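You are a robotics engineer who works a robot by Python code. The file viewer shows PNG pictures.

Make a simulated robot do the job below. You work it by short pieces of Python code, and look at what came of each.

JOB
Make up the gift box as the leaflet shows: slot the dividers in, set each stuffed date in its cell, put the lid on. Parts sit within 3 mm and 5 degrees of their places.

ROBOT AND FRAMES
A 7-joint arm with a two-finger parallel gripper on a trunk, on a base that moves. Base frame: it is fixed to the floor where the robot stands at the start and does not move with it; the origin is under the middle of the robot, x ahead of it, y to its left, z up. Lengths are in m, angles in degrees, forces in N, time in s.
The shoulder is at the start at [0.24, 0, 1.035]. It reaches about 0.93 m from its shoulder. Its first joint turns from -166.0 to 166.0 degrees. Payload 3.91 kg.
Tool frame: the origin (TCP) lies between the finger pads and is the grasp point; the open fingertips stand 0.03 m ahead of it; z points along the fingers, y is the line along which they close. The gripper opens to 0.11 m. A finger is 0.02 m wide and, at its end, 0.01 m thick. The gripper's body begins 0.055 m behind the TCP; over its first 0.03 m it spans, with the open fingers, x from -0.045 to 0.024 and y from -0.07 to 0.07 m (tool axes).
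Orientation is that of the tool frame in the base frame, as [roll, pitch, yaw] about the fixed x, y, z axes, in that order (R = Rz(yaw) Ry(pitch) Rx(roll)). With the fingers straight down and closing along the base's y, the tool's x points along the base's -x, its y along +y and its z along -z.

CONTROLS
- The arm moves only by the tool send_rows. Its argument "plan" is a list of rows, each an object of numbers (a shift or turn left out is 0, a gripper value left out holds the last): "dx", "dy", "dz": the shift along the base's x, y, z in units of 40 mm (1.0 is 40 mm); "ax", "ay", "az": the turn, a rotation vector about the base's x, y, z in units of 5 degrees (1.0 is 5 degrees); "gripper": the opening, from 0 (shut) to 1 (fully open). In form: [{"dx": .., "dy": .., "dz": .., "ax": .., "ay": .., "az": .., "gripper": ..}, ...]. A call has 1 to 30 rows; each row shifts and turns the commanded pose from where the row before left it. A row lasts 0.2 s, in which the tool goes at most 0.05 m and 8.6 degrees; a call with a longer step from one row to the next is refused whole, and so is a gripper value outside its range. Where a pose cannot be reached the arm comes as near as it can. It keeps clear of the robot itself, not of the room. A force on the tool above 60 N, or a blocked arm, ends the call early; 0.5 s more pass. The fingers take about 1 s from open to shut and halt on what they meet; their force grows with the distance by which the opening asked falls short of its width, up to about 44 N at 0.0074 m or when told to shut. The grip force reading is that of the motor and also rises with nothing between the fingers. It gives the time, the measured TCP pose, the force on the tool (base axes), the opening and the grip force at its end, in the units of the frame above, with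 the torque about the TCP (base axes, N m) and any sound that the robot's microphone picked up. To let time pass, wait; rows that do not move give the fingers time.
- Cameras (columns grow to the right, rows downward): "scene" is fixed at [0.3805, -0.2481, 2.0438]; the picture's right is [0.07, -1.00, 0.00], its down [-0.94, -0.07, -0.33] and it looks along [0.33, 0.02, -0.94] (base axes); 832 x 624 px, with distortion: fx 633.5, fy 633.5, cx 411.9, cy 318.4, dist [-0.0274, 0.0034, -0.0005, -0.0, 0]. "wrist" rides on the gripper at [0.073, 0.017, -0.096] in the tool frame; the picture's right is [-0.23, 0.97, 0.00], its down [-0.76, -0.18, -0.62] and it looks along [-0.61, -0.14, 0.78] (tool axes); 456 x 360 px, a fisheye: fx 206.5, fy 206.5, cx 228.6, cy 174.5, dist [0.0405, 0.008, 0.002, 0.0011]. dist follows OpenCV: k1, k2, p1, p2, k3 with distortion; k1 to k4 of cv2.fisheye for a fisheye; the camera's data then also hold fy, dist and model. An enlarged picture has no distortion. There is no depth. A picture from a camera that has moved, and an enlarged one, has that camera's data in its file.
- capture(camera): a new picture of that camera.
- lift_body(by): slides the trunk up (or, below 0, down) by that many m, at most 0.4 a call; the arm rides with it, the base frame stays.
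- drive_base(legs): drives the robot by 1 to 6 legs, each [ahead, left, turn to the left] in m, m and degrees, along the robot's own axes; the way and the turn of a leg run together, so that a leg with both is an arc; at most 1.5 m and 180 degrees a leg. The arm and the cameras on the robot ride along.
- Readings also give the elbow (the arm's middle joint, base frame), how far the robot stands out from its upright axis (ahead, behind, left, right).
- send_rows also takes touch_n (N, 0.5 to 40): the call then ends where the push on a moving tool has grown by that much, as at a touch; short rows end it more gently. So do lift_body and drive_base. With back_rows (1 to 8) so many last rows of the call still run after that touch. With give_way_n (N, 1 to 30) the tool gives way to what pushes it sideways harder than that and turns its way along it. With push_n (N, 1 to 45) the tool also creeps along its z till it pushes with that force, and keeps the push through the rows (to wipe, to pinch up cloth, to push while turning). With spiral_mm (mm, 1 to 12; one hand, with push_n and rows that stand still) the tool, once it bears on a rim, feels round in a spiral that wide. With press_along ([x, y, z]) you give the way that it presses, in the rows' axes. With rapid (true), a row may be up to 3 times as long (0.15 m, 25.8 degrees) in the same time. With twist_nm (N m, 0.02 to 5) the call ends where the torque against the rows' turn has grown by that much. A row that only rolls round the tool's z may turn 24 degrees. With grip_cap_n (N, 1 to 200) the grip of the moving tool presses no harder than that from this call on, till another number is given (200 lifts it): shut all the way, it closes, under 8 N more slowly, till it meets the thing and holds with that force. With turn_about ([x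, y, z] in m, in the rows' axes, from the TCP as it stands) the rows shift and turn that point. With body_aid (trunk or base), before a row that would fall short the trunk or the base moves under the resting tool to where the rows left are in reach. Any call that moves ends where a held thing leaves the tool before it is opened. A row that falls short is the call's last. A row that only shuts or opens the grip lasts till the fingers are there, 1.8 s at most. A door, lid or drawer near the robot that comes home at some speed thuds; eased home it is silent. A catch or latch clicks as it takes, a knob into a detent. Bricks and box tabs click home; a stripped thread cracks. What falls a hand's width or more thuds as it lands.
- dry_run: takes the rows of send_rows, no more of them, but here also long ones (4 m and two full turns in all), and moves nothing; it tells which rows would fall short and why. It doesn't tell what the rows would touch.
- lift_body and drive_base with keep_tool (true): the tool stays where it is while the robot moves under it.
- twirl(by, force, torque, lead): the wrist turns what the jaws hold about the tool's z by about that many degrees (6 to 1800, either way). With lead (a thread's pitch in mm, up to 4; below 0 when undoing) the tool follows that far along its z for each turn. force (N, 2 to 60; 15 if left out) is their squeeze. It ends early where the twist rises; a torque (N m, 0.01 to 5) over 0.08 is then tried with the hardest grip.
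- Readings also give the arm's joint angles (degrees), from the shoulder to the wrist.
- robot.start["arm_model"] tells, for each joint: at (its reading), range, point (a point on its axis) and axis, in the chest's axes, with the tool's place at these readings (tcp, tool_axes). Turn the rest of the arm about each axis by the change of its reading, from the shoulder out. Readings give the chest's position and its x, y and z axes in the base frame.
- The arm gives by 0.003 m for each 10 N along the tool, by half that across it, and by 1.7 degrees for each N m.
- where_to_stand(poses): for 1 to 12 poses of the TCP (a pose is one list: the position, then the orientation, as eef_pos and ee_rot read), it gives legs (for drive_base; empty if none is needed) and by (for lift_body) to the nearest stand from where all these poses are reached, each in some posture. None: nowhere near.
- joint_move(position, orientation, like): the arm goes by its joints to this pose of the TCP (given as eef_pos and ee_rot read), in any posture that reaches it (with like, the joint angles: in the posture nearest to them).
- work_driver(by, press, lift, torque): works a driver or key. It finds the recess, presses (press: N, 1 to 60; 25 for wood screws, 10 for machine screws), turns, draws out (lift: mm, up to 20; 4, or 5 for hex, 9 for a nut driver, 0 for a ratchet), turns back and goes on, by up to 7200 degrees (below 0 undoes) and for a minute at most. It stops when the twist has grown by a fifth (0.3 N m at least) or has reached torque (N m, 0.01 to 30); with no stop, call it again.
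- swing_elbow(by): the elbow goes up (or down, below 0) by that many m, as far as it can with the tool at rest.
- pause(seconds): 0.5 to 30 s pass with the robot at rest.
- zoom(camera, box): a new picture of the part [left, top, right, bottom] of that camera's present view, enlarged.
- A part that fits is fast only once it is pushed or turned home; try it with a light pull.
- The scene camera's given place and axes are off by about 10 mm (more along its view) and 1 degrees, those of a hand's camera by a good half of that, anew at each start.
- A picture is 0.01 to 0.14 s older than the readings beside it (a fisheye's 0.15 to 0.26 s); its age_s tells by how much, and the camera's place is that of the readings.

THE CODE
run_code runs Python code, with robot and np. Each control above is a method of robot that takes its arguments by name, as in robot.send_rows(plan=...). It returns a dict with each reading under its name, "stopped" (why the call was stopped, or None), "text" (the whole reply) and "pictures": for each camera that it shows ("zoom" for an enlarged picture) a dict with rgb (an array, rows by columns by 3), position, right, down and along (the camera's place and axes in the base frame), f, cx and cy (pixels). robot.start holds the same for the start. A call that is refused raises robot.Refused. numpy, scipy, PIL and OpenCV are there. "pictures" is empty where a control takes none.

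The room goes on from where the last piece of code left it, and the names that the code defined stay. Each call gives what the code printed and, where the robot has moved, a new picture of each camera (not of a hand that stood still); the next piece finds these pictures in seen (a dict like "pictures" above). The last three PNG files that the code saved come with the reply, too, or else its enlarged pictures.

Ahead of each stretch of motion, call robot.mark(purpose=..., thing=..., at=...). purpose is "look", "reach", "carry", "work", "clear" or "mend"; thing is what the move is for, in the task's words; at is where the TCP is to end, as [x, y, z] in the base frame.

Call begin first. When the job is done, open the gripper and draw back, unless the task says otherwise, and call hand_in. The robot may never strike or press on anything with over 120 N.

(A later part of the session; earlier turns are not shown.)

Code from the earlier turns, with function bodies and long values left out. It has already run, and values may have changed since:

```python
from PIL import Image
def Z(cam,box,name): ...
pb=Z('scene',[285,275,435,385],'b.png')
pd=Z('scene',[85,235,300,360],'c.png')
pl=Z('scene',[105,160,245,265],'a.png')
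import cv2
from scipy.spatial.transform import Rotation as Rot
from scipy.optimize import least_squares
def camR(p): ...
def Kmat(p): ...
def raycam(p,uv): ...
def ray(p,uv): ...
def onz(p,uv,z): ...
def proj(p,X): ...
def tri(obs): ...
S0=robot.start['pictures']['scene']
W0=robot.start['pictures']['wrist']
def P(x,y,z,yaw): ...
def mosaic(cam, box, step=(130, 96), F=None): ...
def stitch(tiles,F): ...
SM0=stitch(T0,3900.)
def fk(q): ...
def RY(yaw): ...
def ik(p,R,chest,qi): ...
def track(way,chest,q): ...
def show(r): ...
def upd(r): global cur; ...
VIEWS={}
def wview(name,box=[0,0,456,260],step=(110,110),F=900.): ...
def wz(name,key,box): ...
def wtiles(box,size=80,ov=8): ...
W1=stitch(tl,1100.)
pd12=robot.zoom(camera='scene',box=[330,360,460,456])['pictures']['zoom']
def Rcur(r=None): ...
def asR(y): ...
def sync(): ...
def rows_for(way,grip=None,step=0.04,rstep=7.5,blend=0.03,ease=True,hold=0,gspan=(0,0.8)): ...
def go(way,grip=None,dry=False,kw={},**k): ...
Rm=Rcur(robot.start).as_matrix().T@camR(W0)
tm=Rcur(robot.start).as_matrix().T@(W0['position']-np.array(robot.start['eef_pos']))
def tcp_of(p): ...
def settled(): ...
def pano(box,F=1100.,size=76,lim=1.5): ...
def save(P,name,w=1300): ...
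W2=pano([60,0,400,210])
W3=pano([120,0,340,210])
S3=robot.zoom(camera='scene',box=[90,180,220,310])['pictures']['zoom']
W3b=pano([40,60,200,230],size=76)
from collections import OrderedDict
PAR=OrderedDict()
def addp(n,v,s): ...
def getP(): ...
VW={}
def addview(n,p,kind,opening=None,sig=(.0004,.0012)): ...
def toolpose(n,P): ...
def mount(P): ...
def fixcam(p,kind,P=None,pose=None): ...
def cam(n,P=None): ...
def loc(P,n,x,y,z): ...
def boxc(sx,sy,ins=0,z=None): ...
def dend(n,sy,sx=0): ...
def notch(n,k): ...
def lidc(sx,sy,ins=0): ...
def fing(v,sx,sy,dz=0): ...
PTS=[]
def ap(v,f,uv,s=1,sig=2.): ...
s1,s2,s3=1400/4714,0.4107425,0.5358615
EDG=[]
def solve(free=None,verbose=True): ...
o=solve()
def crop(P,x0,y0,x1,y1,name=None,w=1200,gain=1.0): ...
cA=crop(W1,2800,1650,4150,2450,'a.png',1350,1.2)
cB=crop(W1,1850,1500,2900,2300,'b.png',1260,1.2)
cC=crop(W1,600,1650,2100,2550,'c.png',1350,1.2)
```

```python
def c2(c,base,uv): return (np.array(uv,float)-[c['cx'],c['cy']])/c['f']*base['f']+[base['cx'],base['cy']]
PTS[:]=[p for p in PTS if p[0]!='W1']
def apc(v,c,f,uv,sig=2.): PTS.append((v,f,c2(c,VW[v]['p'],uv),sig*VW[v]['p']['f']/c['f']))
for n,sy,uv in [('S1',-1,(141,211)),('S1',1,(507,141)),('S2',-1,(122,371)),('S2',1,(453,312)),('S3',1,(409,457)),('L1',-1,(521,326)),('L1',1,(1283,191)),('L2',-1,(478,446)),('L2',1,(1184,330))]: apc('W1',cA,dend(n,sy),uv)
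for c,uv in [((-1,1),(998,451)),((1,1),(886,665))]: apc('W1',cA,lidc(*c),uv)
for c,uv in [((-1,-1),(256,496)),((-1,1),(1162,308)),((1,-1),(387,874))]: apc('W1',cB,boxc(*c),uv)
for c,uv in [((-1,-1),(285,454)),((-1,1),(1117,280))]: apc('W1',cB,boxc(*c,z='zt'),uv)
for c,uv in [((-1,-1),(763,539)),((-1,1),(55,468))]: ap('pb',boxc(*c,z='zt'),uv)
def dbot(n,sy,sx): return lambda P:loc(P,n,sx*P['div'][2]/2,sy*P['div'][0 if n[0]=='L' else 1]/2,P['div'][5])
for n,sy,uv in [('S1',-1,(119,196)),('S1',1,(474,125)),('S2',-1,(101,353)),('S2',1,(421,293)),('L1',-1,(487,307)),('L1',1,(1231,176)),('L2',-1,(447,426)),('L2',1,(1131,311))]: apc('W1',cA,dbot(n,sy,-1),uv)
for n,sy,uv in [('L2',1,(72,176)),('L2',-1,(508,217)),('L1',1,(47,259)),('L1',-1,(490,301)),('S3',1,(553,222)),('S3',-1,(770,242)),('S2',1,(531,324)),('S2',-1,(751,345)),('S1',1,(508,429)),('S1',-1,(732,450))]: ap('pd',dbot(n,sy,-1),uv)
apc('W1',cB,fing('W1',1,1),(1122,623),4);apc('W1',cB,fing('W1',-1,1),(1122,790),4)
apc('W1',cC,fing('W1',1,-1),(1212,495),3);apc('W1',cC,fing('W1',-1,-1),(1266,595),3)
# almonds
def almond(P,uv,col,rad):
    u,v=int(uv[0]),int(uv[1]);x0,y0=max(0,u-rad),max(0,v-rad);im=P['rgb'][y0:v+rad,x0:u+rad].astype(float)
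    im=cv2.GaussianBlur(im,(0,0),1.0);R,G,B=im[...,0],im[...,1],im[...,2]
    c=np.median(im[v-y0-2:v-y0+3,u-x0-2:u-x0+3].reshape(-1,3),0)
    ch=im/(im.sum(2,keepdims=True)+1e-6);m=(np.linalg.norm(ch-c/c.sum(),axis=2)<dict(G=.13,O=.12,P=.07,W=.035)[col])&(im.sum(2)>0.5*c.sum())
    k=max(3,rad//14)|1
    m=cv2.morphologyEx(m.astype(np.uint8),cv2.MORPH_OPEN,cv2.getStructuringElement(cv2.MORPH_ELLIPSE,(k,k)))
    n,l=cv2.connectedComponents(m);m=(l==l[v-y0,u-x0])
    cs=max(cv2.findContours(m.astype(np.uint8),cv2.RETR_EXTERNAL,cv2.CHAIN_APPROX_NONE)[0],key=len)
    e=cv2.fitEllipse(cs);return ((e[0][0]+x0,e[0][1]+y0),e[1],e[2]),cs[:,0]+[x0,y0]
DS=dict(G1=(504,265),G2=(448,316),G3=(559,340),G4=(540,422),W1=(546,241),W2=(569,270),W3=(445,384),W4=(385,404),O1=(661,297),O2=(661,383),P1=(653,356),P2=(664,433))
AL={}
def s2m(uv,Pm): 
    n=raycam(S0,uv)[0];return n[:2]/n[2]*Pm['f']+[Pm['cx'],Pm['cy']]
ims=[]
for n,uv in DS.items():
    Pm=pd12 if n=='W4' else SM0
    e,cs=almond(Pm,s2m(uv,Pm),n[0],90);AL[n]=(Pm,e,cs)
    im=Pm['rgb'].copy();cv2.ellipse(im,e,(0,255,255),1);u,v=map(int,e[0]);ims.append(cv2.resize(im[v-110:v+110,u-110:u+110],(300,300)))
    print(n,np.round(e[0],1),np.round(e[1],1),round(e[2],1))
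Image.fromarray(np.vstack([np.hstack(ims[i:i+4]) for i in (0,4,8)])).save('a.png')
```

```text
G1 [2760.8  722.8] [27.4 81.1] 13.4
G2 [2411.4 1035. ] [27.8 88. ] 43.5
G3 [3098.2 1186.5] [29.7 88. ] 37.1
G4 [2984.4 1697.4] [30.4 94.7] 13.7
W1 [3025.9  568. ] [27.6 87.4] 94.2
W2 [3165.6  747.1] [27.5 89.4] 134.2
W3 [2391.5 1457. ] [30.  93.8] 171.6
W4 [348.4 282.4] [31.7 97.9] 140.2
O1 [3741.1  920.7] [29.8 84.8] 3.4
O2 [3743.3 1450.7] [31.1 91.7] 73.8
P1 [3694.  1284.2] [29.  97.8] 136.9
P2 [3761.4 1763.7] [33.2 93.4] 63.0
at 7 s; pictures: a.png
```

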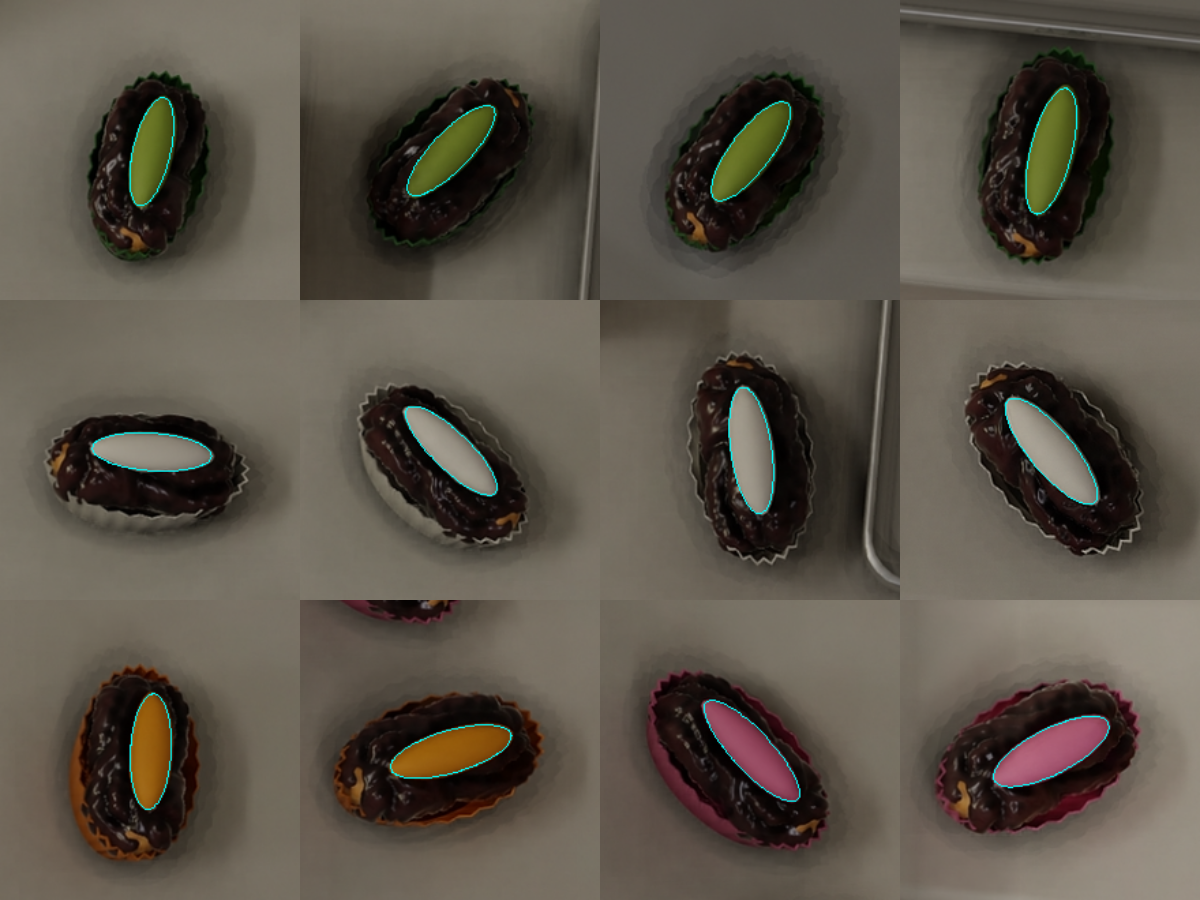

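```python
addview('S12',pd12,'s')
addp('za',[.81],.05);addp('ztray',[.002],.003)
for n,(Pm,e,cs) in AL.items():
    addp('d'+n,onz(Pm,e[0],.81)[0,:2],.05)
def dpt(n): return lambda P:np.r_[P['d'+n],P['za'][0]+(P['ztray'][0] if n=='G3' else 0)]
for n,(Pm,e,cs) in AL.items(): ap('S12' if n=='W4' else 'S0',dpt(n),e[0],1,1.5)
for c,n,uv in [(cB,'W4',(403,126)),(cB,'W3',(91,413)),(cB,'G2',(274,819)),(cC,'G4',(671,120)),(cC,'G3',(872,508)),(cC,'P2',(185,252)),(cC,'O2',(408,458)),(cC,'O1',(683,728))]:
    e,cs=almond(c,uv,n[0],90);print(n,uv,np.round(e[0],1));apc('W1',c,dpt(n),e[0],2.5 if c is cC else 1.5)
# start view of the wrist
tl=list(VIEWS['w0']['z'].values());W0p=stitch(tl,1100.);addview('W0',W0p,'w',0.11)
addview('W3b',W3b,'w',0.033);PAR.pop('v_W3b');
_tp=toolpose
def toolpose(n,P):
    m=VW[n].get('same',n);x,R=VW[n]['tcp'];d=P['v_'+m]
    return x+d[:3],(Rot.from_rotvec(d[3:])*R).as_matrix()
VW['W3b']['same']='W3'
def w0m(uv):
    n=raycam(W0,uv)[0];return n[:2]/n[2]*1100+[W0p['cx'],W0p['cy']]
for n,uv in [('W4',(272,124)),('W3',(228,151)),('G2',(240,192)),('G3',(163,194))]:
    e,cs=almond(W0p,w0m(uv),n[0],50);print(n,w0m(uv),np.round(e[0],1),e[1]);ap('W0',dpt(n),e[0],1,1.5)
o=solve();print([ (PTS[i][0],i,o[i].round(1)) for i in range(len(PTS)) if np.abs(o[i]).max()>1.5])
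```

```text
W4 (403, 126) [403.3 125.4]
W3 (91, 413) [ 89.9 412.6]
G2 (274, 819) [273.7 819.7]
G4 (671, 120) [669.6 120.4]
G3 (872, 508) [871.5 507.3]
P2 (185, 252) [183.8 250.6]
O2 (408, 458) [407.5 457.1]
O1 (683, 728) [680.5 725.5]
W4 [1384.8097  456.7186] [1390.3  462. ] (24.714815139770508, 67.2361831665039)
W3 [1143.1447  608.5269] [1145.4  609.3] (21.35675621032715, 58.7770881652832)
G2 [1207.2619  827.6859] [1208.4  831.9] (17.494070053100586, 46.932579040527344)
G3 [785.2803 841.5165] [783.7 854.5] (18.14982032775879, 41.74302291870117)
sc [ 11.   15.4   6.  -13.7  16.    4.6] +- [6.3 4.4 3.6 3.6 5.3 2. ]
wm [-2.  -0.6 -2.8  5.4  4.5 -9. ] +- [0.7 0.4 1.1 1.9 2.7 2. ]
v_W1 [-2.1 -0.8 -0.7 -0.5  5.2  0.8] +- [0.4 0.4 0.4 1.1 1.1 1.1]
v_W2 [ 1.   0.8  0.3  1.  -1.3 -0.6] +- [0.4 0.4 0.4 1.2 1.2 1.2]
v_W3 [ 0.2 -0.  -0.1  0.  -0.1  0.2] +- [0.4 0.4 0.4 1.2 1.2 1.2]
zt [787.8] +- [2.6]
box [ 771.9 -116.5  -25.1] +- [1.1 0.5 2.6]
boxd [134.1 262.9 832.7   7. ] +- [0.7 0.9 2.3 3. ]
L1 [830.4 329.3 -23.1] +- [0.5 0.8 3.3]
L2 [880.2 327.7 -23.1] +- [0.6 0.9 3.5]
S1 [755.5 123.4 -24.6] +- [0.6 0.6 5.2]
S2 [815.  121.3 -25.1] +- [0.7 0.6 5.8]
S3 [874.8 119.6 -20.1] +- [0.9 0.7 8.2]
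div [244.9 120.    2.4 823.5  60.6 804.6] +- [0.7 0.5 0.6 1.7 0.5 1.8]
lid [1014.6  325.1   91.8] +- [1.5 1.6 3.9]
lidd [120.2 246.2 796.5   5. ] +- [0.9 1.1 2.6 3. ]
fin [ 9.5 -0.  30.1] +- [0.2 0.4 0.5]
za [808.8] +- [2.1]
ztray [3.3] +- [1.5]
dG1 [ 941.2 -405.3] +- [2.1 1.4]
dG2 [ 817.8 -290.9] +- [1.5 0.9]
dG3 [ 781.5 -521.7] +- [1.9 1.7]
dG4 [ 609.5 -486.3] +- [1.6 1.6]
dW1 [1007.7 -496.6] +- [2.5 1.7]
dW2 [ 943.3 -545.3] +- [2.4 1.9]
dW3 [ 672.8 -293.3] +- [1.2 0.9]
dW4 [ 624.2 -176.6] +- [1.  0.6]
dO1 [ 894.6 -741.3] +- [2.6 2.7]
dO2 [ 709.2 -732.6] +- [2.2 2.6]
dP1 [ 764.4 -719.2] +- [2.3 2.6]
dP2 [ 607.3 -733.3] +- [2.1 2.7]
v_W0 [ 0.9  0.   0.4  0.  -3.4  0.5] +- [0.4 0.4 0.4 1.1 1.1 1.1]
[('W2', 4, array([1.6, 2. ])), ('W2', 5, array([1.4, 2.4])), ('W2', 16, array([0.3, 4. ])), ('W2', 18, array([-0.5,  2.6])), ('W3', 37, array([ 1.9, -0.9])), ('W1', 43, array([-1.9,  0.1])), ('W1', 47, array([2., 0.])), ('W1', 52, array([-1.7, -0.5])), ('W1', 53, array([-2. , -0.9])), ('W1', 56, array([-3.1, -0.6])), ('W1', 64, array([-2.8, -0.6])), ('W1', 77, array([1.8, 1. ])), ('W1', 96, array([ 1.9, -0.7])), ('W0', 101, array([-0.4,  3.1])), ('W0', 102, array([0.4, 2.2]))]
at 7 s; pictures: none, as the robot has not moved
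```

```python
from scipy.ndimage import map_coordinates
def handmask(v):
    # where the hand hides the view
    p=VW[v]['p']
    if VW[v]['kind']=='s': return np.zeros(p['rgb'].shape[:2],bool)
    P=getP();c=cam(v);x,R=toolpose(v,P);m=np.zeros(p['rgb'].shape[:2],np.uint8);o=VW[v]['opening']/2
    for sy in(1,-1):
        pts=[[sx*.0115,sy*(o+a),z] for sx in(1,-1) for a,z in[(-.0015,.0315),(.011,.0315),(.017,.012),(.022,-.05),(-.0015,-.05)]]
        cv2.fillConvexPoly(m,cv2.convexHull(proj(c,x+np.array(pts)@R.T).astype(np.int32)),1)
    pts=[[a,b,z] for a in(.026,-.045) for b in(.074,-.074) for z in(-.047,-.06)]
    cv2.fillConvexPoly(m,cv2.convexHull(proj(c,x+np.array(pts)@R.T).clip(-2e4,2e4).astype(np.int32)),1)
    return m>0
def prep(v):
    if 'g' not in VW[v]:
        im=VW[v]['p']['rgb'];VW[v]['g']=cv2.GaussianBlur(im.astype(np.float32),(0,0),1.0)
        VW[v]['m']=handmask(v)|(cv2.dilate((im.max(2)==0).astype(np.uint8),np.ones((15,15),np.uint8))>0)
def edge(v,f0,f1,w=5,n=14,t=(.04,.96),sig=1.2,thr=3,tag='',pol=None,mask=True):
    prep(v);P=getP();c=cam(v);A,B=f0(P),f1(P);g=VW[v]['g'];H,W=g.shape[:2]
    ts=np.linspace(*t,n);X=A+np.outer(ts,B-A)
    ok=((X-c['position'])@c['along'])>0.02
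    U=proj(c,X);d=proj(c,X+(B-A)*1e-3)-U;d/=np.linalg.norm(d,axis=1,keepdims=True);out=[]
    for u,dd,k in zip(U,d,ok):
        if not k or not(w+8<u[0]<W-w-8 and w+8<u[1]<H-w-8) or (mask and VW[v]['m'][int(u[1]),int(u[0])]): continue
        nn=np.array([-dd[1],dd[0]]);s=np.arange(-w-1,w+1.01,.25);a=np.arange(-5,5.1,1)
        Q=u+s[:,None,None]*nn+a[None,:,None]*dd
        pr=np.stack([map_coordinates(g[...,j],[Q[...,1],Q[...,0]],order=1).mean(1) for j in range(3)],1)
        gr=(pr[8:]-pr[:-8])/2;ss=s[4:-4]
        gm=np.linalg.norm(gr,axis=1) if pol is None else np.abs(gr@np.array(pol,float))
        i=int(np.argmax(gm))
        if gm[i]<thr or i==0 or i==len(gm)-1: continue
        j=np.arange(max(0,i-4),min(len(gm),i+5));ww=np.maximum(gm[j]-.7*gm[i],0)
        out.append(u+nn*(ww@ss[j])/ww.sum())
    if len(out)>=3: EDG.append((v,f0,f1,np.array(out),sig*np.sqrt(len(out)/4),tag))
YEL=[.5,.5,-1]
def divp(n,sx,sy,z=3): return lambda P:loc(P,n,sx*P['div'][2]/2,sy*P['div'][0 if n[0]=='L' else 1]/2,P['div'][z])
def facing(v,f,nrm):
    P=getP();return (cam(v)['position']-f(P))@np.array(nrm)>0
def box_edges(v,w=5,sig=1.2):
    for a,b,nr in [((1,1),(1,-1),(1,0,0)),((1,-1),(-1,-1),(0,-1,0)),((-1,-1),(-1,1),(-1,0,0)),((-1,1),(1,1),(0,1,0))]:
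        if facing(v,boxc(*a),nr):
            P=getP();c=cam(v)
            if np.linalg.norm(proj(c,boxc(*a,z='zt')(P))-proj(c,boxc(*a)(P)))>15 and (c['position']-boxc(*a)(P))@np.array(nr)>.08: edge(v,boxc(*a,z='zt'),boxc(*b,z='zt'),w,sig=sig*1.5,tag='boxbot')
        else: edge(v,boxc(*a),boxc(*b),w,sig=sig,tag='boxrim',pol=[.3,.5,.8])
def div_edges(v,n,w=5,sig=1.2):
    sx=1 if facing(v,divp(n,0,0),(-1,.024,0)) else -1
    edge(v,divp(n,sx,1),divp(n,sx,-1),w,n=20,sig=sig,tag=n+'top',pol=YEL,thr=4)
def lid_edges(v,w=4,sig=1.2):
    for a,b,nr in [((1,1),(1,-1),(1,0,0)),((1,-1),(-1,-1),(0,-1,0)),((-1,-1),(-1,1),(-1,0,0)),((-1,1),(1,1),(0,1,0))]:
        ins=1 if facing(v,lidc(*a),Rot.from_euler('z',.09).apply(nr)) else 0
        edge(v,lidc(*a,ins),lidc(*b,ins),w,sig=sig,tag='lid',pol=YEL,thr=4)
def overlay(v,box,name,w=1200,gain=1.2,extra=[]):
    c=cam(v);cr=crop(c,*box,None,w,gain);im=cr['rgb'].copy();P=getP()
    def ln(A,B,col):
        X=A+np.outer(np.linspace(0,1,30),B-A);X=X[((X-c['position'])@c['along'])>.02]
        if len(X)>1: cv2.polylines(im,[(proj(cr,X)*8).clip(-1e6,1e6).astype(np.int32)],False,col,1,cv2.LINE_AA,3)
    for vv,f0,f1,uv,sg,tag in EDG:
        if vv==v:
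            ln(f0(P),f1(P),(0,255,255))
            for u in c2(c,cr,uv): cv2.circle(im,(int(u[0]*8),int(u[1]*8)),16,(255,0,0),-1,cv2.LINE_AA,3)
    for vv,f,uv,sg in PTS:
        if vv==v:
            u=c2(c,cr,uv);cv2.circle(im,(int(u[0]),int(u[1])),3,(255,0,255),1);u=proj(cr,f(P))[0];cv2.drawMarker(im,(int(u[0]),int(u[1])),(0,255,0),0,7)
    for A,B in extra: ln(np.array(A),np.array(B),(0,255,0))
    Image.fromarray(im).save(name);return cr
PAR['v_W0'][2][:]=[.002,.002,.001,.003,.003,.003];PAR['v_W1'][2][:]=[.001,.001,.001,.004,.004,.002]
o=solve(verbose=False)
for it,w in enumerate((7,4)):
    EDG.clear()
    for v in('S0','W1','W2','W0'): box_edges(v,w)
    for v in('S0','W1','W2','W3','W0'):
        for n in('L1','L2','S1','S2','S3'): div_edges(v,n,w)
    for v in('S0','W1','W3b','W0'): lid_edges(v,w)
    o=solve(verbose=it==1)
print([(e[0],e[5],len(e[3]),round(float((r*e[4]).mean()),1),round(float((r*e[4]).std()),1)) for e,r in zip(EDG,o[len(PTS):])])
overlay('W2',(500,300,2400,1900),'a.png');overlay('W3',(100,200,1500,1850),'b.png');overlay('W1',(1950,1600,4150,2450),'c.png',1500)
```

```text
sc [ 9.1 -3.4 -7.2  3.3 14.3  3.3] +- [4.7 3.6 3.3 2.9 4.  2. ]
wm [-1.4 -0.2 -3.4  4.2  2.  -4.4] +- [0.6 0.4 1.2 2.  2.1 2.1]
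v_W1 [-5.1 -2.7 -0.3  1.5  7.6  0.7] +- [0.7 0.7 0.7 2.  2.4 1.1]
v_W2 [ 0.8  0.5 -0.1  0.1 -0.5 -0.3] +- [0.3 0.4 0.4 1.1 1.2 1. ]
v_W3 [-0.1 -0.1  0.1  0.1 -0.6  0.3] +- [0.4 0.4 0.4 1.2 1.1 1.1]
zt [794.2] +- [1.9]
box [ 767.  -116.8  -32.2] +- [1.  0.6 2.2]
boxd [132.8 260.5 839.    7. ] +- [0.5 0.8 1.8 3. ]
L1 [829.8 328.9 -30.9] +- [0.4 0.8 2.4]
L2 [879.5 327.1 -31.3] +- [0.5 0.9 2.4]
S1 [753.5 122.6 -32.3] +- [0.5 0.6 3.1]
S2 [813.3 120.3 -31.5] +- [0.6 0.6 3.6]
S3 [873.1 118.6 -24.8] +- [0.7 0.8 4.1]
div [246.2 120.1   3.2 825.2  60.4 806.6] +- [0.7 0.4 0.2 1.4 0.4 1.5]
lid [1014.4  325.7   82.1] +- [1.  1.3 2.7]
lidd [120.3 247.3 797.    5.1] +- [0.6 0.8 1.7 0.4]
fin [ 9.6  0.2 30.1] +- [0.2 0.4 0.5]
za [818.7] +- [2.]
ztray [3.4] +- [1.4]
dG1 [ 930.  -400.6] +- [1.9 1.4]
dG2 [ 809.7 -288.5] +- [1.4 1. ]
dG3 [ 772.7 -513.8] +- [1.8 1.7]
dG4 [ 604.5 -479.1] +- [1.5 1.6]
dW1 [ 994.4 -489.9] +- [2.3 1.7]
dW2 [ 930.9 -537.2] +- [2.2 1.8]
dW3 [ 667.5 -290.3] +- [1.2 1. ]
dW4 [ 620.4 -175.9] +- [1.  0.8]
dO1 [ 881.6 -727.5] +- [2.4 2.6]
dO2 [ 700.7 -718.7] +- [2.  2.5]
dP1 [ 754.7 -705.8] +- [2.1 2.5]
dP2 [ 601.3 -719.2] +- [1.9 2.5]
v_W0 [ 3.5  0.9 -0.1  1.9 -0.7  1. ] +- [1.1 1.1 0.9 2.  2.3 1.4]
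[('S0', 'boxrim', 14, -0.1, 0.3), ('S0', 'boxbot', 14, -1.1, 0.2), ('S0', 'boxrim', 14, -0.1, 0.2), ('W1', 'boxrim', 13, -0.2, 0.1), ('W1', 'boxrim', 14, -0.3, 0.7), ('W1', 'boxbot', 14, -0.9, 0.2), ('W1', 'boxrim', 9, -0.1, 0.3), ('W2', 'boxrim', 11, 0.0, 0.2), ('W0', 'boxrim', 6, 0.2, 1.5), ('W0', 'boxbot', 8, 1.1, 0.0), ('S0', 'L1top', 20, -0.1, 0.1), ('S0', 'L2top', 20, -0.2, 0.1), ('S0', 'S1top', 20, -0.2, 0.1), ('S0', 'S2top', 20, -0.1, 0.1), ('S0', 'S3top', 18, 0.0, 0.5), ('W1', 'L1top', 20, 0.1, 0.1), ('W1', 'L2top', 20, 0.9, 0.1), ('W1', 'S1top', 20, -1.4, 0.2), ('W1', 'S2top', 17, 0.1, 0.1), ('W1', 'S3top', 5, 0.7, 0.1), ('W2', 'S1top', 20, 0.9, 0.3), ('W2', 'S2top', 15, -0.1, 0.2), ('W2', 'S3top', 14, -0.7, 0.5), ('W3', 'L1top', 7, 0.0, 0.2), ('W3', 'L2top', 10, -0.2, 0.3), ('W0', 'L1top', 11, -0.1, 0.2), ('W0', 'L2top', 6, -0.2, 0.2), ('W0', 'S1top', 11, 0.4, 0.1), ('S0', 'lid', 14, -0.3, 0.2), ('S0', 'lid', 14, 0.1, 0.1), ('S0', 'lid', 14, 0.0, 0.2), ('S0', 'lid', 14, 0.0, 0.2), ('W1', 'lid', 12, -0.1, 0.2), ('W1', 'lid', 12, -0.5, 0.7), ('W3b', 'lid', 8, 0.1, 0.2), ('W0', 'lid', 14, 0.0, 0.6)]
at 7 s; pictures: a.png, b.png, c.png
```

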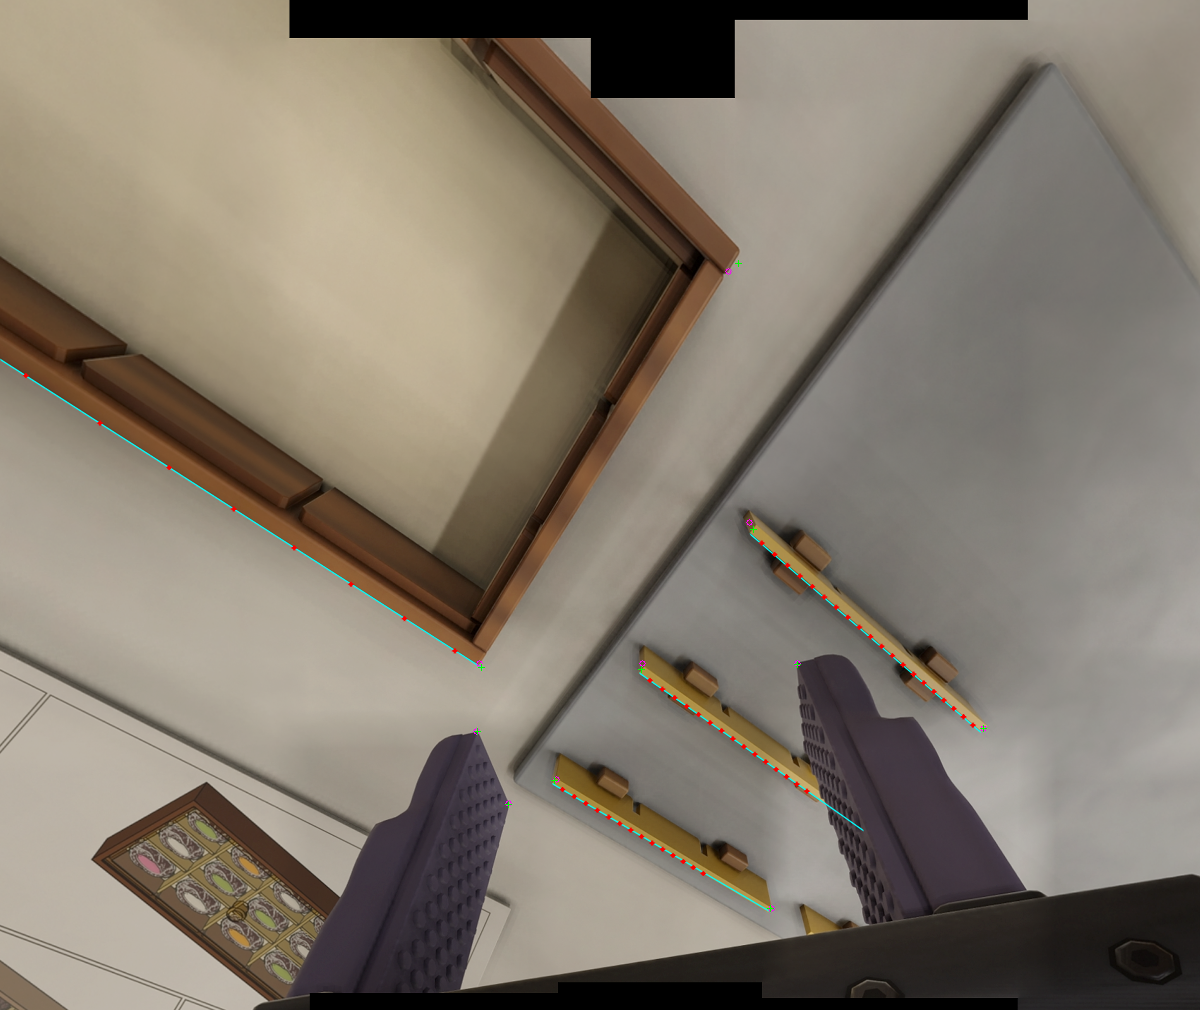

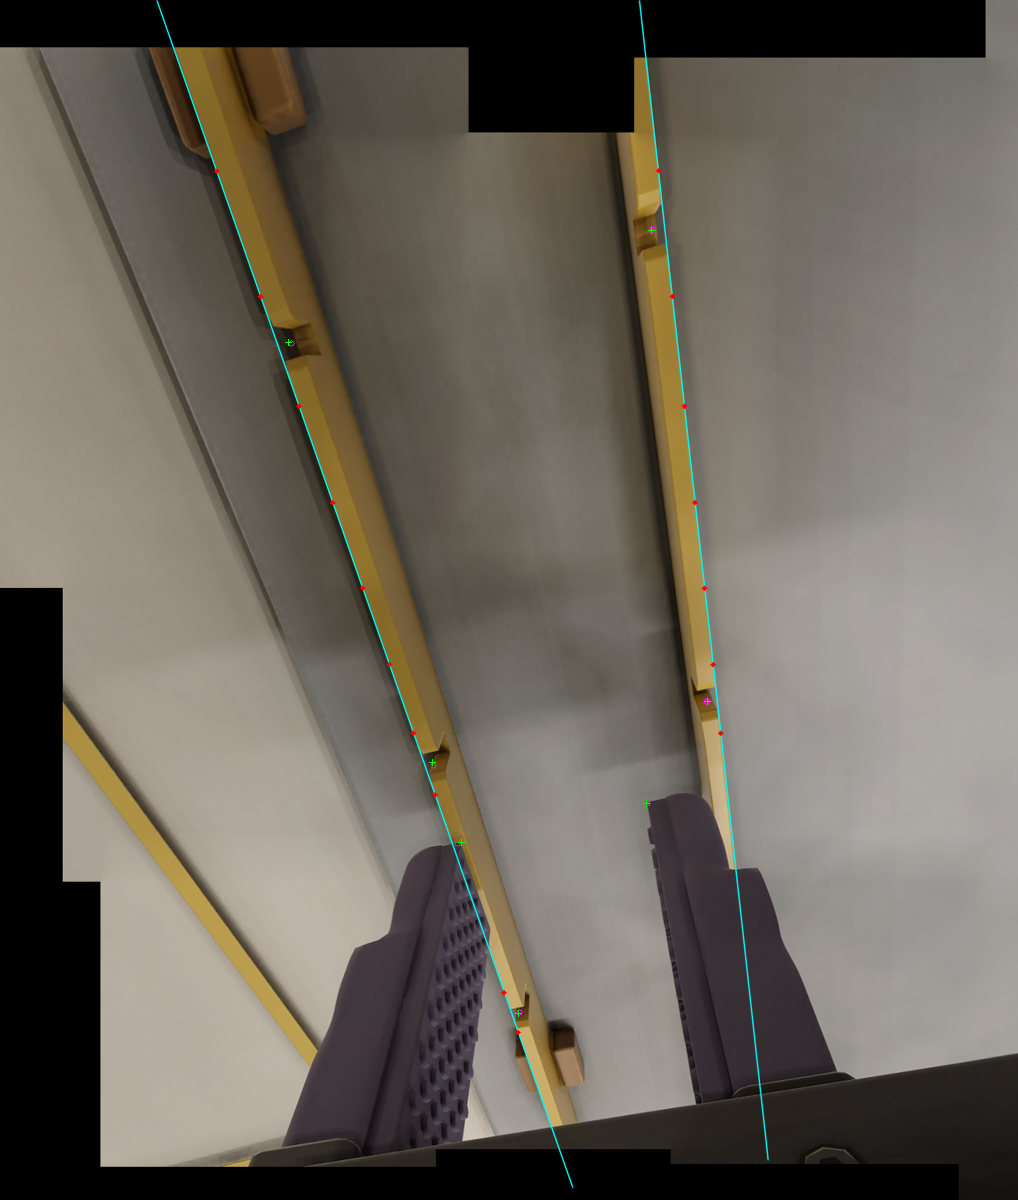

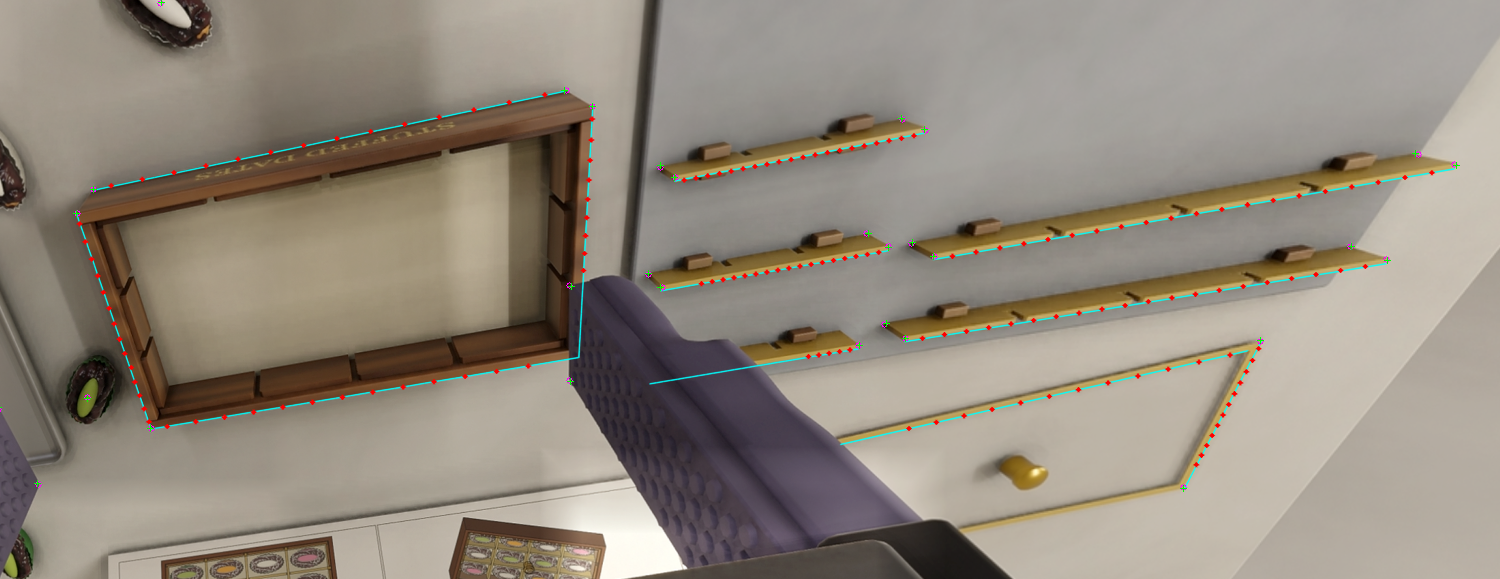

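```python
import os
print(sorted(os.listdir('.'))[:12],len(os.listdir('.')))
cw2=crop(W2,500,300,2400,1900,None,1200)
PTS[4]=('W2',boxc(-1,1),c2(cw2,W2,(739,251)),4.)
PTS[16]=PTS[16][:2]+(c2(cw2,W2,(752,531)),6.)
PTS[18]=PTS[18][:2]+(c2(cw2,W2,(641,668)),6.)
PAR['v_W1'][2][:]=[.02,.02,.005,.02,.02,.02];PAR['v_W0'][2][:]=[.01,.01,.001,.002,.002,.003]
o=solve(verbose=False)
def all_edges(w):
    EDG.clear()
    for v in('S0','W1','W2','W0'): box_edges(v,w)
    for v in('S0','W1','W2','W3','W0'):
        for n in('L1','L2','S1','S2','S3'): div_edges(v,n,w)
    for v in('S0','W1','W3b','W0'): lid_edges(v,w)
for it,w in enumerate((9,4)):
    all_edges(w);o=solve(verbose=it==1)
print([(e[0],e[5],len(e[3]),round(float((r*e[4]).mean()),1),round(float((r*e[4]).std()),1)) for e,r in zip(EDG,o[len(PTS):])])
print([ (PTS[i][0],i,o[i].round(1)) for i in range(len(PTS)) if np.abs(o[i]).max()>1.5])
overlay('W2',(500,300,2400,1900),'a.png')
```

```text
['.link', '.mark', '.new', '.shown', 'a.png', 'b.png', 'c.png', 'leaf.png', 'leaf1.png', 'leaf2.png', 'now.json', 'pics'] 13
sc [ -2.  -12.2  -9.9  10.5   7.6   0.7] +- [4.5 3.7 4.  3.  3.7 2.1]
wm [-0.7 -0.1 -4.2  1.5  0.2 -1.5] +- [0.7 0.4 1.2 1.9 2.1 2.2]
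v_W1 [-12.5  -3.9   0.6  -1.6  -4.9  -0.9] +- [1.1 0.9 0.9 2.  3.3 1.3]
v_W2 [-0.  -0.1  0.1 -0.1 -0.1  0.3] +- [0.4 0.4 0.4 1.1 1.2 1. ]
v_W3 [ 0.   0.1 -0.1  0.1  0.5 -0.1] +- [0.4 0.4 0.4 1.2 1.2 1.1]
zt [799.7] +- [1.7]
box [ 763.2 -118.3  -35.7] +- [0.9 0.7 2.3]
boxd [132.9 259.7 843.5   7. ] +- [0.6 0.9 1.6 3. ]
L1 [829.6 328.8 -34.9] +- [0.5 0.8 2.5]
L2 [879.1 326.8 -36.6] +- [0.5 0.9 2.5]
S1 [752.1 121.7 -35.7] +- [0.5 0.6 3.1]
S2 [811.9 119.4 -35.5] +- [0.6 0.7 3.7]
S3 [871.8 117.7 -37.2] +- [0.7 0.8 4.2]
div [247.4 120.3   2.9 827.5  60.4 808.8] +- [0.8 0.5 0.2 1.4 0.5 1.5]
lid [1018.2  328.7   78.1] +- [1.  1.3 2.6]
lidd [121.5 250.1 793.3   5.2] +- [0.7 0.8 1.7 0.4]
fin [ 9.6  0.5 30.1] +- [0.2 0.4 0.5]
za [822.9] +- [1.9]
ztray [3.5] +- [1.5]
dG1 [ 924.9 -401.6] +- [1.9 1.7]
dG2 [ 805.3 -289.8] +- [1.4 1.3]
dG3 [ 767.2 -513.6] +- [1.9 2.1]
dG4 [ 599.9 -478.3] +- [1.6 1.9]
dW1 [ 988.7 -490.7] +- [2.3 2.1]
dW2 [ 924.9 -537.6] +- [2.2 2.2]
dW3 [ 663.3 -290.7] +- [1.3 1.2]
dW4 [ 616.9 -176.7] +- [1.1 1. ]
dO1 [ 874.7 -726.5] +- [2.4 3.1]
dO2 [ 694.5 -716.6] +- [2.1 3. ]
dP1 [ 748.4 -704.1] +- [2.2 2.9]
dP2 [ 595.7 -716.4] +- [2.1 3. ]
v_W0 [ 2.1  0.9 -0.3 -1.1  0.3 -0.6] +- [1.5 1.4 0.9 1.7 1.8 1.5]
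[('S0', 'boxrim', 14, -0.1, 0.2), ('S0', 'boxbot', 14, -0.5, 0.1), ('S0', 'boxrim', 14, -0.6, 0.2), ('W1', 'boxrim', 13, -0.2, 0.1), ('W1', 'boxrim', 14, -0.4, 0.6), ('W1', 'boxbot', 14, -0.3, 0.4), ('W1', 'boxrim', 9, 0.4, 0.1), ('W2', 'boxrim', 11, -0.1, 0.3), ('W2', 'boxrim', 3, -0.1, 0.2), ('W2', 'boxrim', 14, -0.1, 0.4), ('W0', 'boxrim', 6, 0.2, 1.4), ('W0', 'boxbot', 8, 0.4, 0.1), ('S0', 'L1top', 20, 0.1, 0.3), ('S0', 'L2top', 20, -1.0, 0.1), ('S0', 'S1top', 20, 0.4, 0.1), ('S0', 'S2top', 20, 0.0, 0.1), ('S0', 'S3top', 20, -0.5, 1.0), ('W1', 'L1top', 20, 0.1, 0.2), ('W1', 'L2top', 20, -0.8, 0.1), ('W1', 'S1top', 20, -0.1, 0.2), ('W1', 'S2top', 18, -0.2, 0.1), ('W1', 'S3top', 5, -0.0, 0.1), ('W2', 'S1top', 20, -0.2, 0.1), ('W2', 'S2top', 15, -0.1, 0.2), ('W2', 'S3top', 14, 0.1, 0.0), ('W3', 'L1top', 7, -0.1, 0.1), ('W3', 'L2top', 10, 0.6, 0.2), ('W0', 'L1top', 12, 0.1, 0.2), ('W0', 'L2top', 6, 0.1, 0.1), ('W0', 'S1top', 12, -0.2, 0.1), ('S0', 'lid', 14, -0.5, 0.3), ('S0', 'lid', 14, 0.0, 0.2), ('S0', 'lid', 14, -0.6, 0.2), ('S0', 'lid', 14, 0.3, 0.3), ('W1', 'lid', 12, -2.9, 0.1), ('W1', 'lid', 12, -0.1, 1.0), ('W3b', 'lid', 8, 0.3, 0.3), ('W3b', 'lid', 9, 1.1, 0.2), ('W0', 'lid', 14, -0.1, 0.4)]
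[('W3', 31, array([-0. ,  1.5])), ('W1', 47, array([1.7, 0.7])), ('W1', 50, array([-3.2, -2.6])), ('W1', 51, array([-4.3, -3. ])), ('W1', 64, array([-2.2, -0.6])), ('W1', 65, array([ 1. , -1.5]))]
at 7 s; pictures: a.png
```

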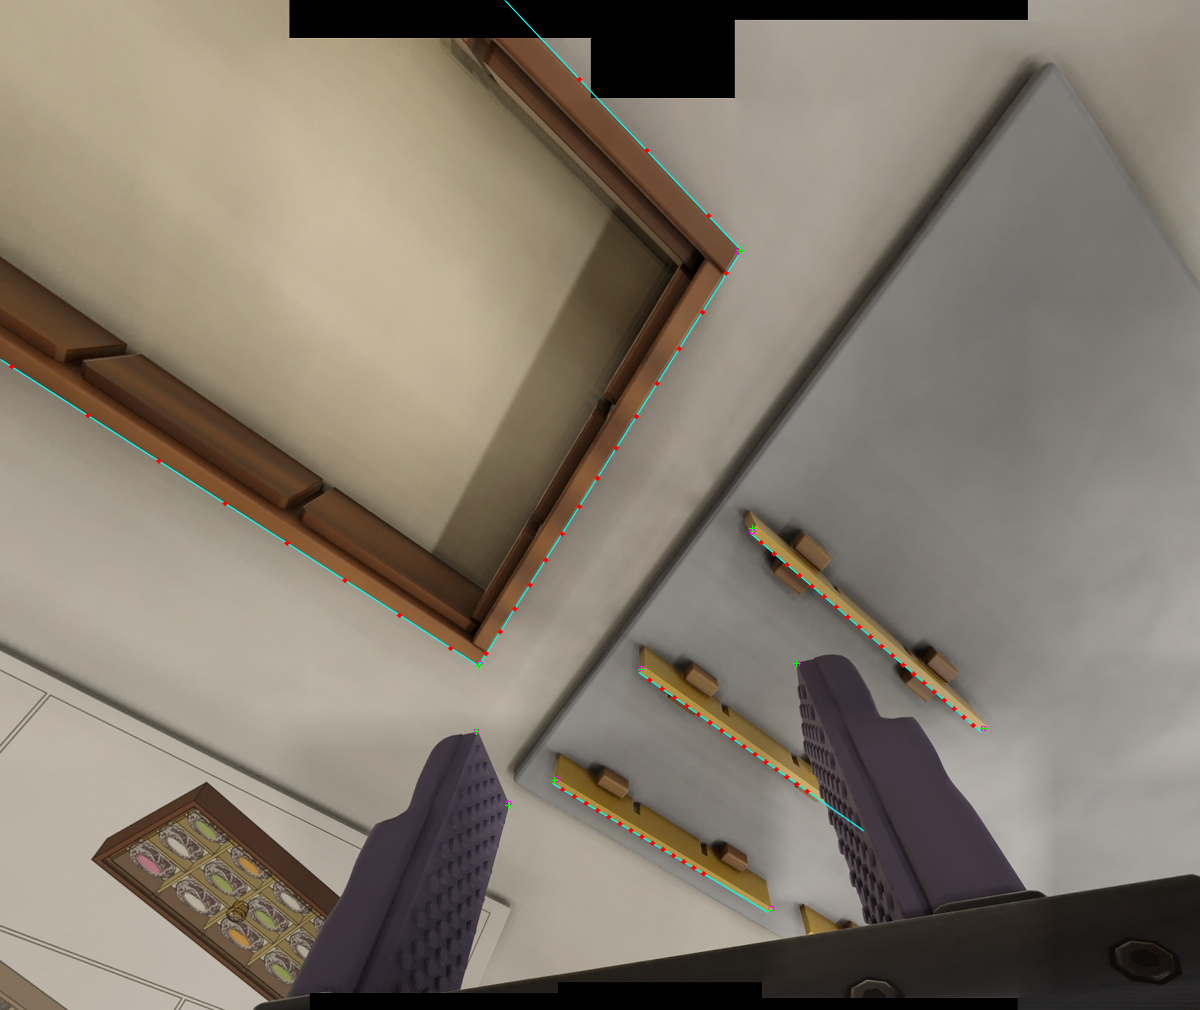

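```python
r=upd(robot.pause(seconds=0.5))
f3b,_,_=settled()
W3n=pano([120,0,340,210])
a=crop(W3,300,400,1300,1500,None,1100);n0=c2(W3,W3n,(300,400));b=crop(W3n,n0[0],n0[1],n0[0]+1000,n0[1]+1100,None,1100)
ga,gb=[cv2.cvtColor(x['rgb'],cv2.COLOR_RGB2GRAY).astype(np.float32) for x in(a,b)]
for (u,v) in [(200,270),(690,115),(400,850),(765,765)]:
    print(cv2.phaseCorrelate(ga[v-64:v+64,u-64:u+64],gb[v-64:v+64,u-64:u+64],cv2.createHanningWindow((128,128),cv2.CV_32F)))
Image.fromarray(np.dstack([ga,gb,gb]).astype(np.uint8)).save('a.png')
print(os.listdir('pics')[:5])
```

```text
t 7.1 pos [0.8604, 0.3489, 0.8676] rot [179.9, -0.2, -91.9] F [-0.6, 0.1, 0.4] M [0.01, -0.03, 0.0] open 0.0328 gf 0.1 stop None
  q [-83.4, 93.2, 86.7, 108.7, 85.7, 92.2, 66.5] base [0.2092, 0.1196, -0.1] chest [0.3469, 0.1192, 1.0326] {}
settled [0.8607 0.3488 0.8661] [179.86  -0.15 -91.92] err mm [-1.3 -1.2  1.1] deg [-0.15  0.15 -0.22]
((1.2732704205781573, 2.35191716642813), 0.9560348964296281)
((0.49389232299288466, 2.9048687800319257), 0.9160572551190853)
((0.7437404930870173, 1.3311890891843987), 0.9043310568667948)
((0.28299441600626807, 1.2760371018880718), 0.9988516079029068)
['011_zoom.png', '106_zoom.png', '001_scene.png', '090_zoom.json', '050_zoom.json']
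at 7 s; pictures: scene, wrist, a.png
```

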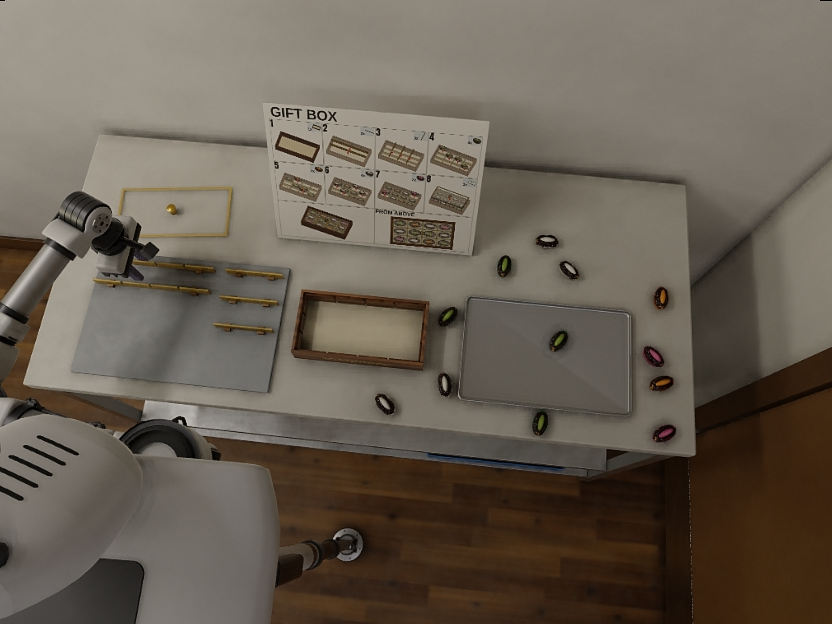

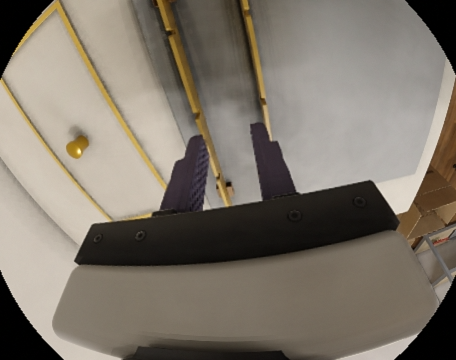

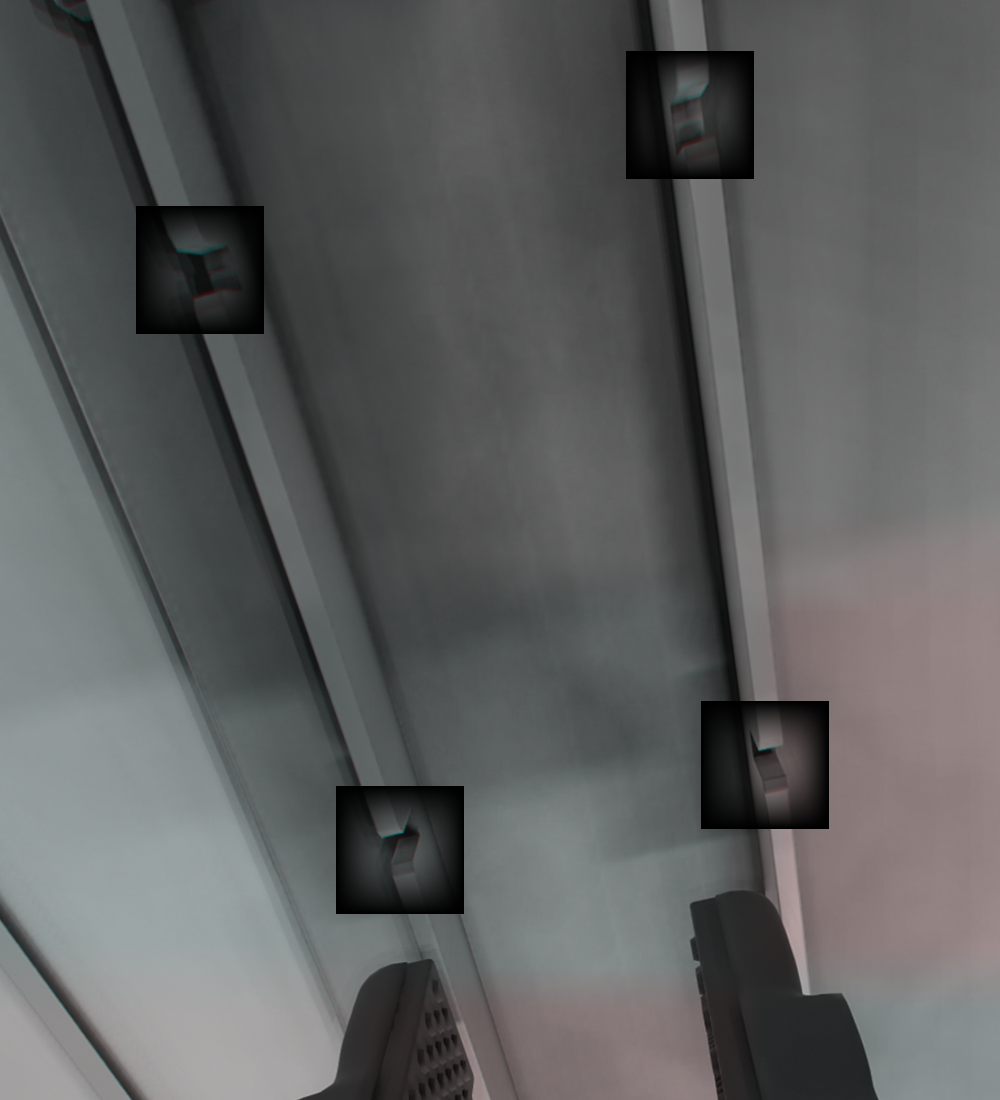

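```python
tm=np.array([.0726,.0168,-.0958])
for v in VW:
    if VW[v]['kind']=='w': VW[v]['tcp']=tcp_of(VW[v]['p'])
PAR['v_W0'][2][:]=[.001,.001,.0005,.001,.001,.001]
PAR['v_W2'][2][:]=[.0005]*3+[.001]*3
PAR['lidd'][0][2]=.804;PAR['lidd'][1][2]=.804;PAR['lidd'][2][2]=.002
EDG[:]=[e for e in EDG if e[5]!='lid']
o=solve(verbose=False)
for it,w in enumerate((5,3)):
    all_edges(w);o=solve(verbose=it==1)
print([(e[0],e[5],len(e[3]),round(float((r*e[4]).mean()),1),round(float((r*e[4]).std()),1)) for e,r in zip(EDG,o[len(PTS):]) if abs((r*e[4]).mean())>.5])
print([ (PTS[i][0],i,o[i].round(1)) for i in range(len(PTS)) if np.abs(o[i]).max()>1.5])
cD=crop(cam('W2'),50,450,800,950,'a.png',1200,1.5)
cE=crop(cam('W2'),900,650,1700,1400,'b.png',1200,1.5)
cF=crop(cam('W1'),2100,1850,2820,2260,'c.png',1440,1.5)
```

```text
sc [ 2.2 -6.  -3.   5.2 12.3 -1. ] +- [4.6 3.5 3.  2.8 3.8 1.8]
wm [-1.1  0.  -5.1  2.1  1.1 -1.6] +- [0.6 0.3 1.  1.4 1.7 1.8]
v_W1 [-12.1  -4.1   1.   -1.4  -2.1  -0.9] +- [1.  0.8 0.8 1.6 3.  0.9]
v_W2 [-0.2 -0.1 -0.4 -0.1  0.2  0.2] +- [0.4 0.4 0.4 1.  1.  0.8]
v_W3 [ 0.1  0.1  0.2 -0.   0.1  0.1] +- [0.4 0.4 0.4 1.1 1.1 1. ]
zt [798.9] +- [1.4]
box [ 763.2 -118.6  -35.6] +- [0.9 0.6 2. ]
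boxd [133.4 260.6 843.    7. ] +- [0.4 0.6 1.4 3. ]
L1 [829.5 329.3 -34.5] +- [0.4 0.7 2.3]
L2 [879.5 327.3 -35.1] +- [0.5 0.8 2.3]
S1 [752.  122.1 -35.3] +- [0.5 0.6 3. ]
S2 [812.  119.7 -34.9] +- [0.6 0.6 3.6]
S3 [872.  117.8 -34.2] +- [0.6 0.7 4. ]
div [247.7 120.5   3.1 826.8  60.7 808.1] +- [0.7 0.4 0.2 1.2 0.4 1.2]
lid [1012.9  323.1   77.8] +- [0.9 1.1 2.3]
lidd [120.6 247.4 802.7   5. ] +- [0.6 0.7 1.2 0.4]
fin [ 9.7  0.7 30. ] +- [0.2 0.3 0.5]
za [822.] +- [1.6]
ztray [3.2] +- [1.4]
dG1 [ 925.7 -403.5] +- [1.7 1.2]
dG2 [ 805.7 -290.8] +- [1.3 0.9]
dG3 [ 767.6 -516. ] +- [1.7 1.5]
dG4 [ 599.3 -480.4] +- [1.5 1.3]
dW1 [ 989.7 -493.1] +- [2.  1.5]
dW2 [ 925.8 -540.2] +- [1.9 1.6]
dW3 [ 663.2 -291.7] +- [1.2 0.8]
dW4 [ 616.5 -177.1] +- [0.9 0.7]
dO1 [ 875.5 -730.5] +- [2.2 2.2]
dO2 [ 694.4 -720.7] +- [1.9 2.1]
dP1 [ 748.5 -708.1] +- [1.9 2. ]
dP2 [ 595.  -720.5] +- [1.9 2.1]
v_W0 [ 0.4 -0.   0.1 -0.2 -0.2 -0.1] +- [0.8 0.8 0.5 0.9 1.  0.8]
[('S0', 'boxrim', 14, -0.6, 0.2)]
[('W1', 50, array([ 1.7, -0.4])), ('W1', 64, array([-2.8, -0.5]))]
at 7 s; pictures: a.png, b.png, c.png
```

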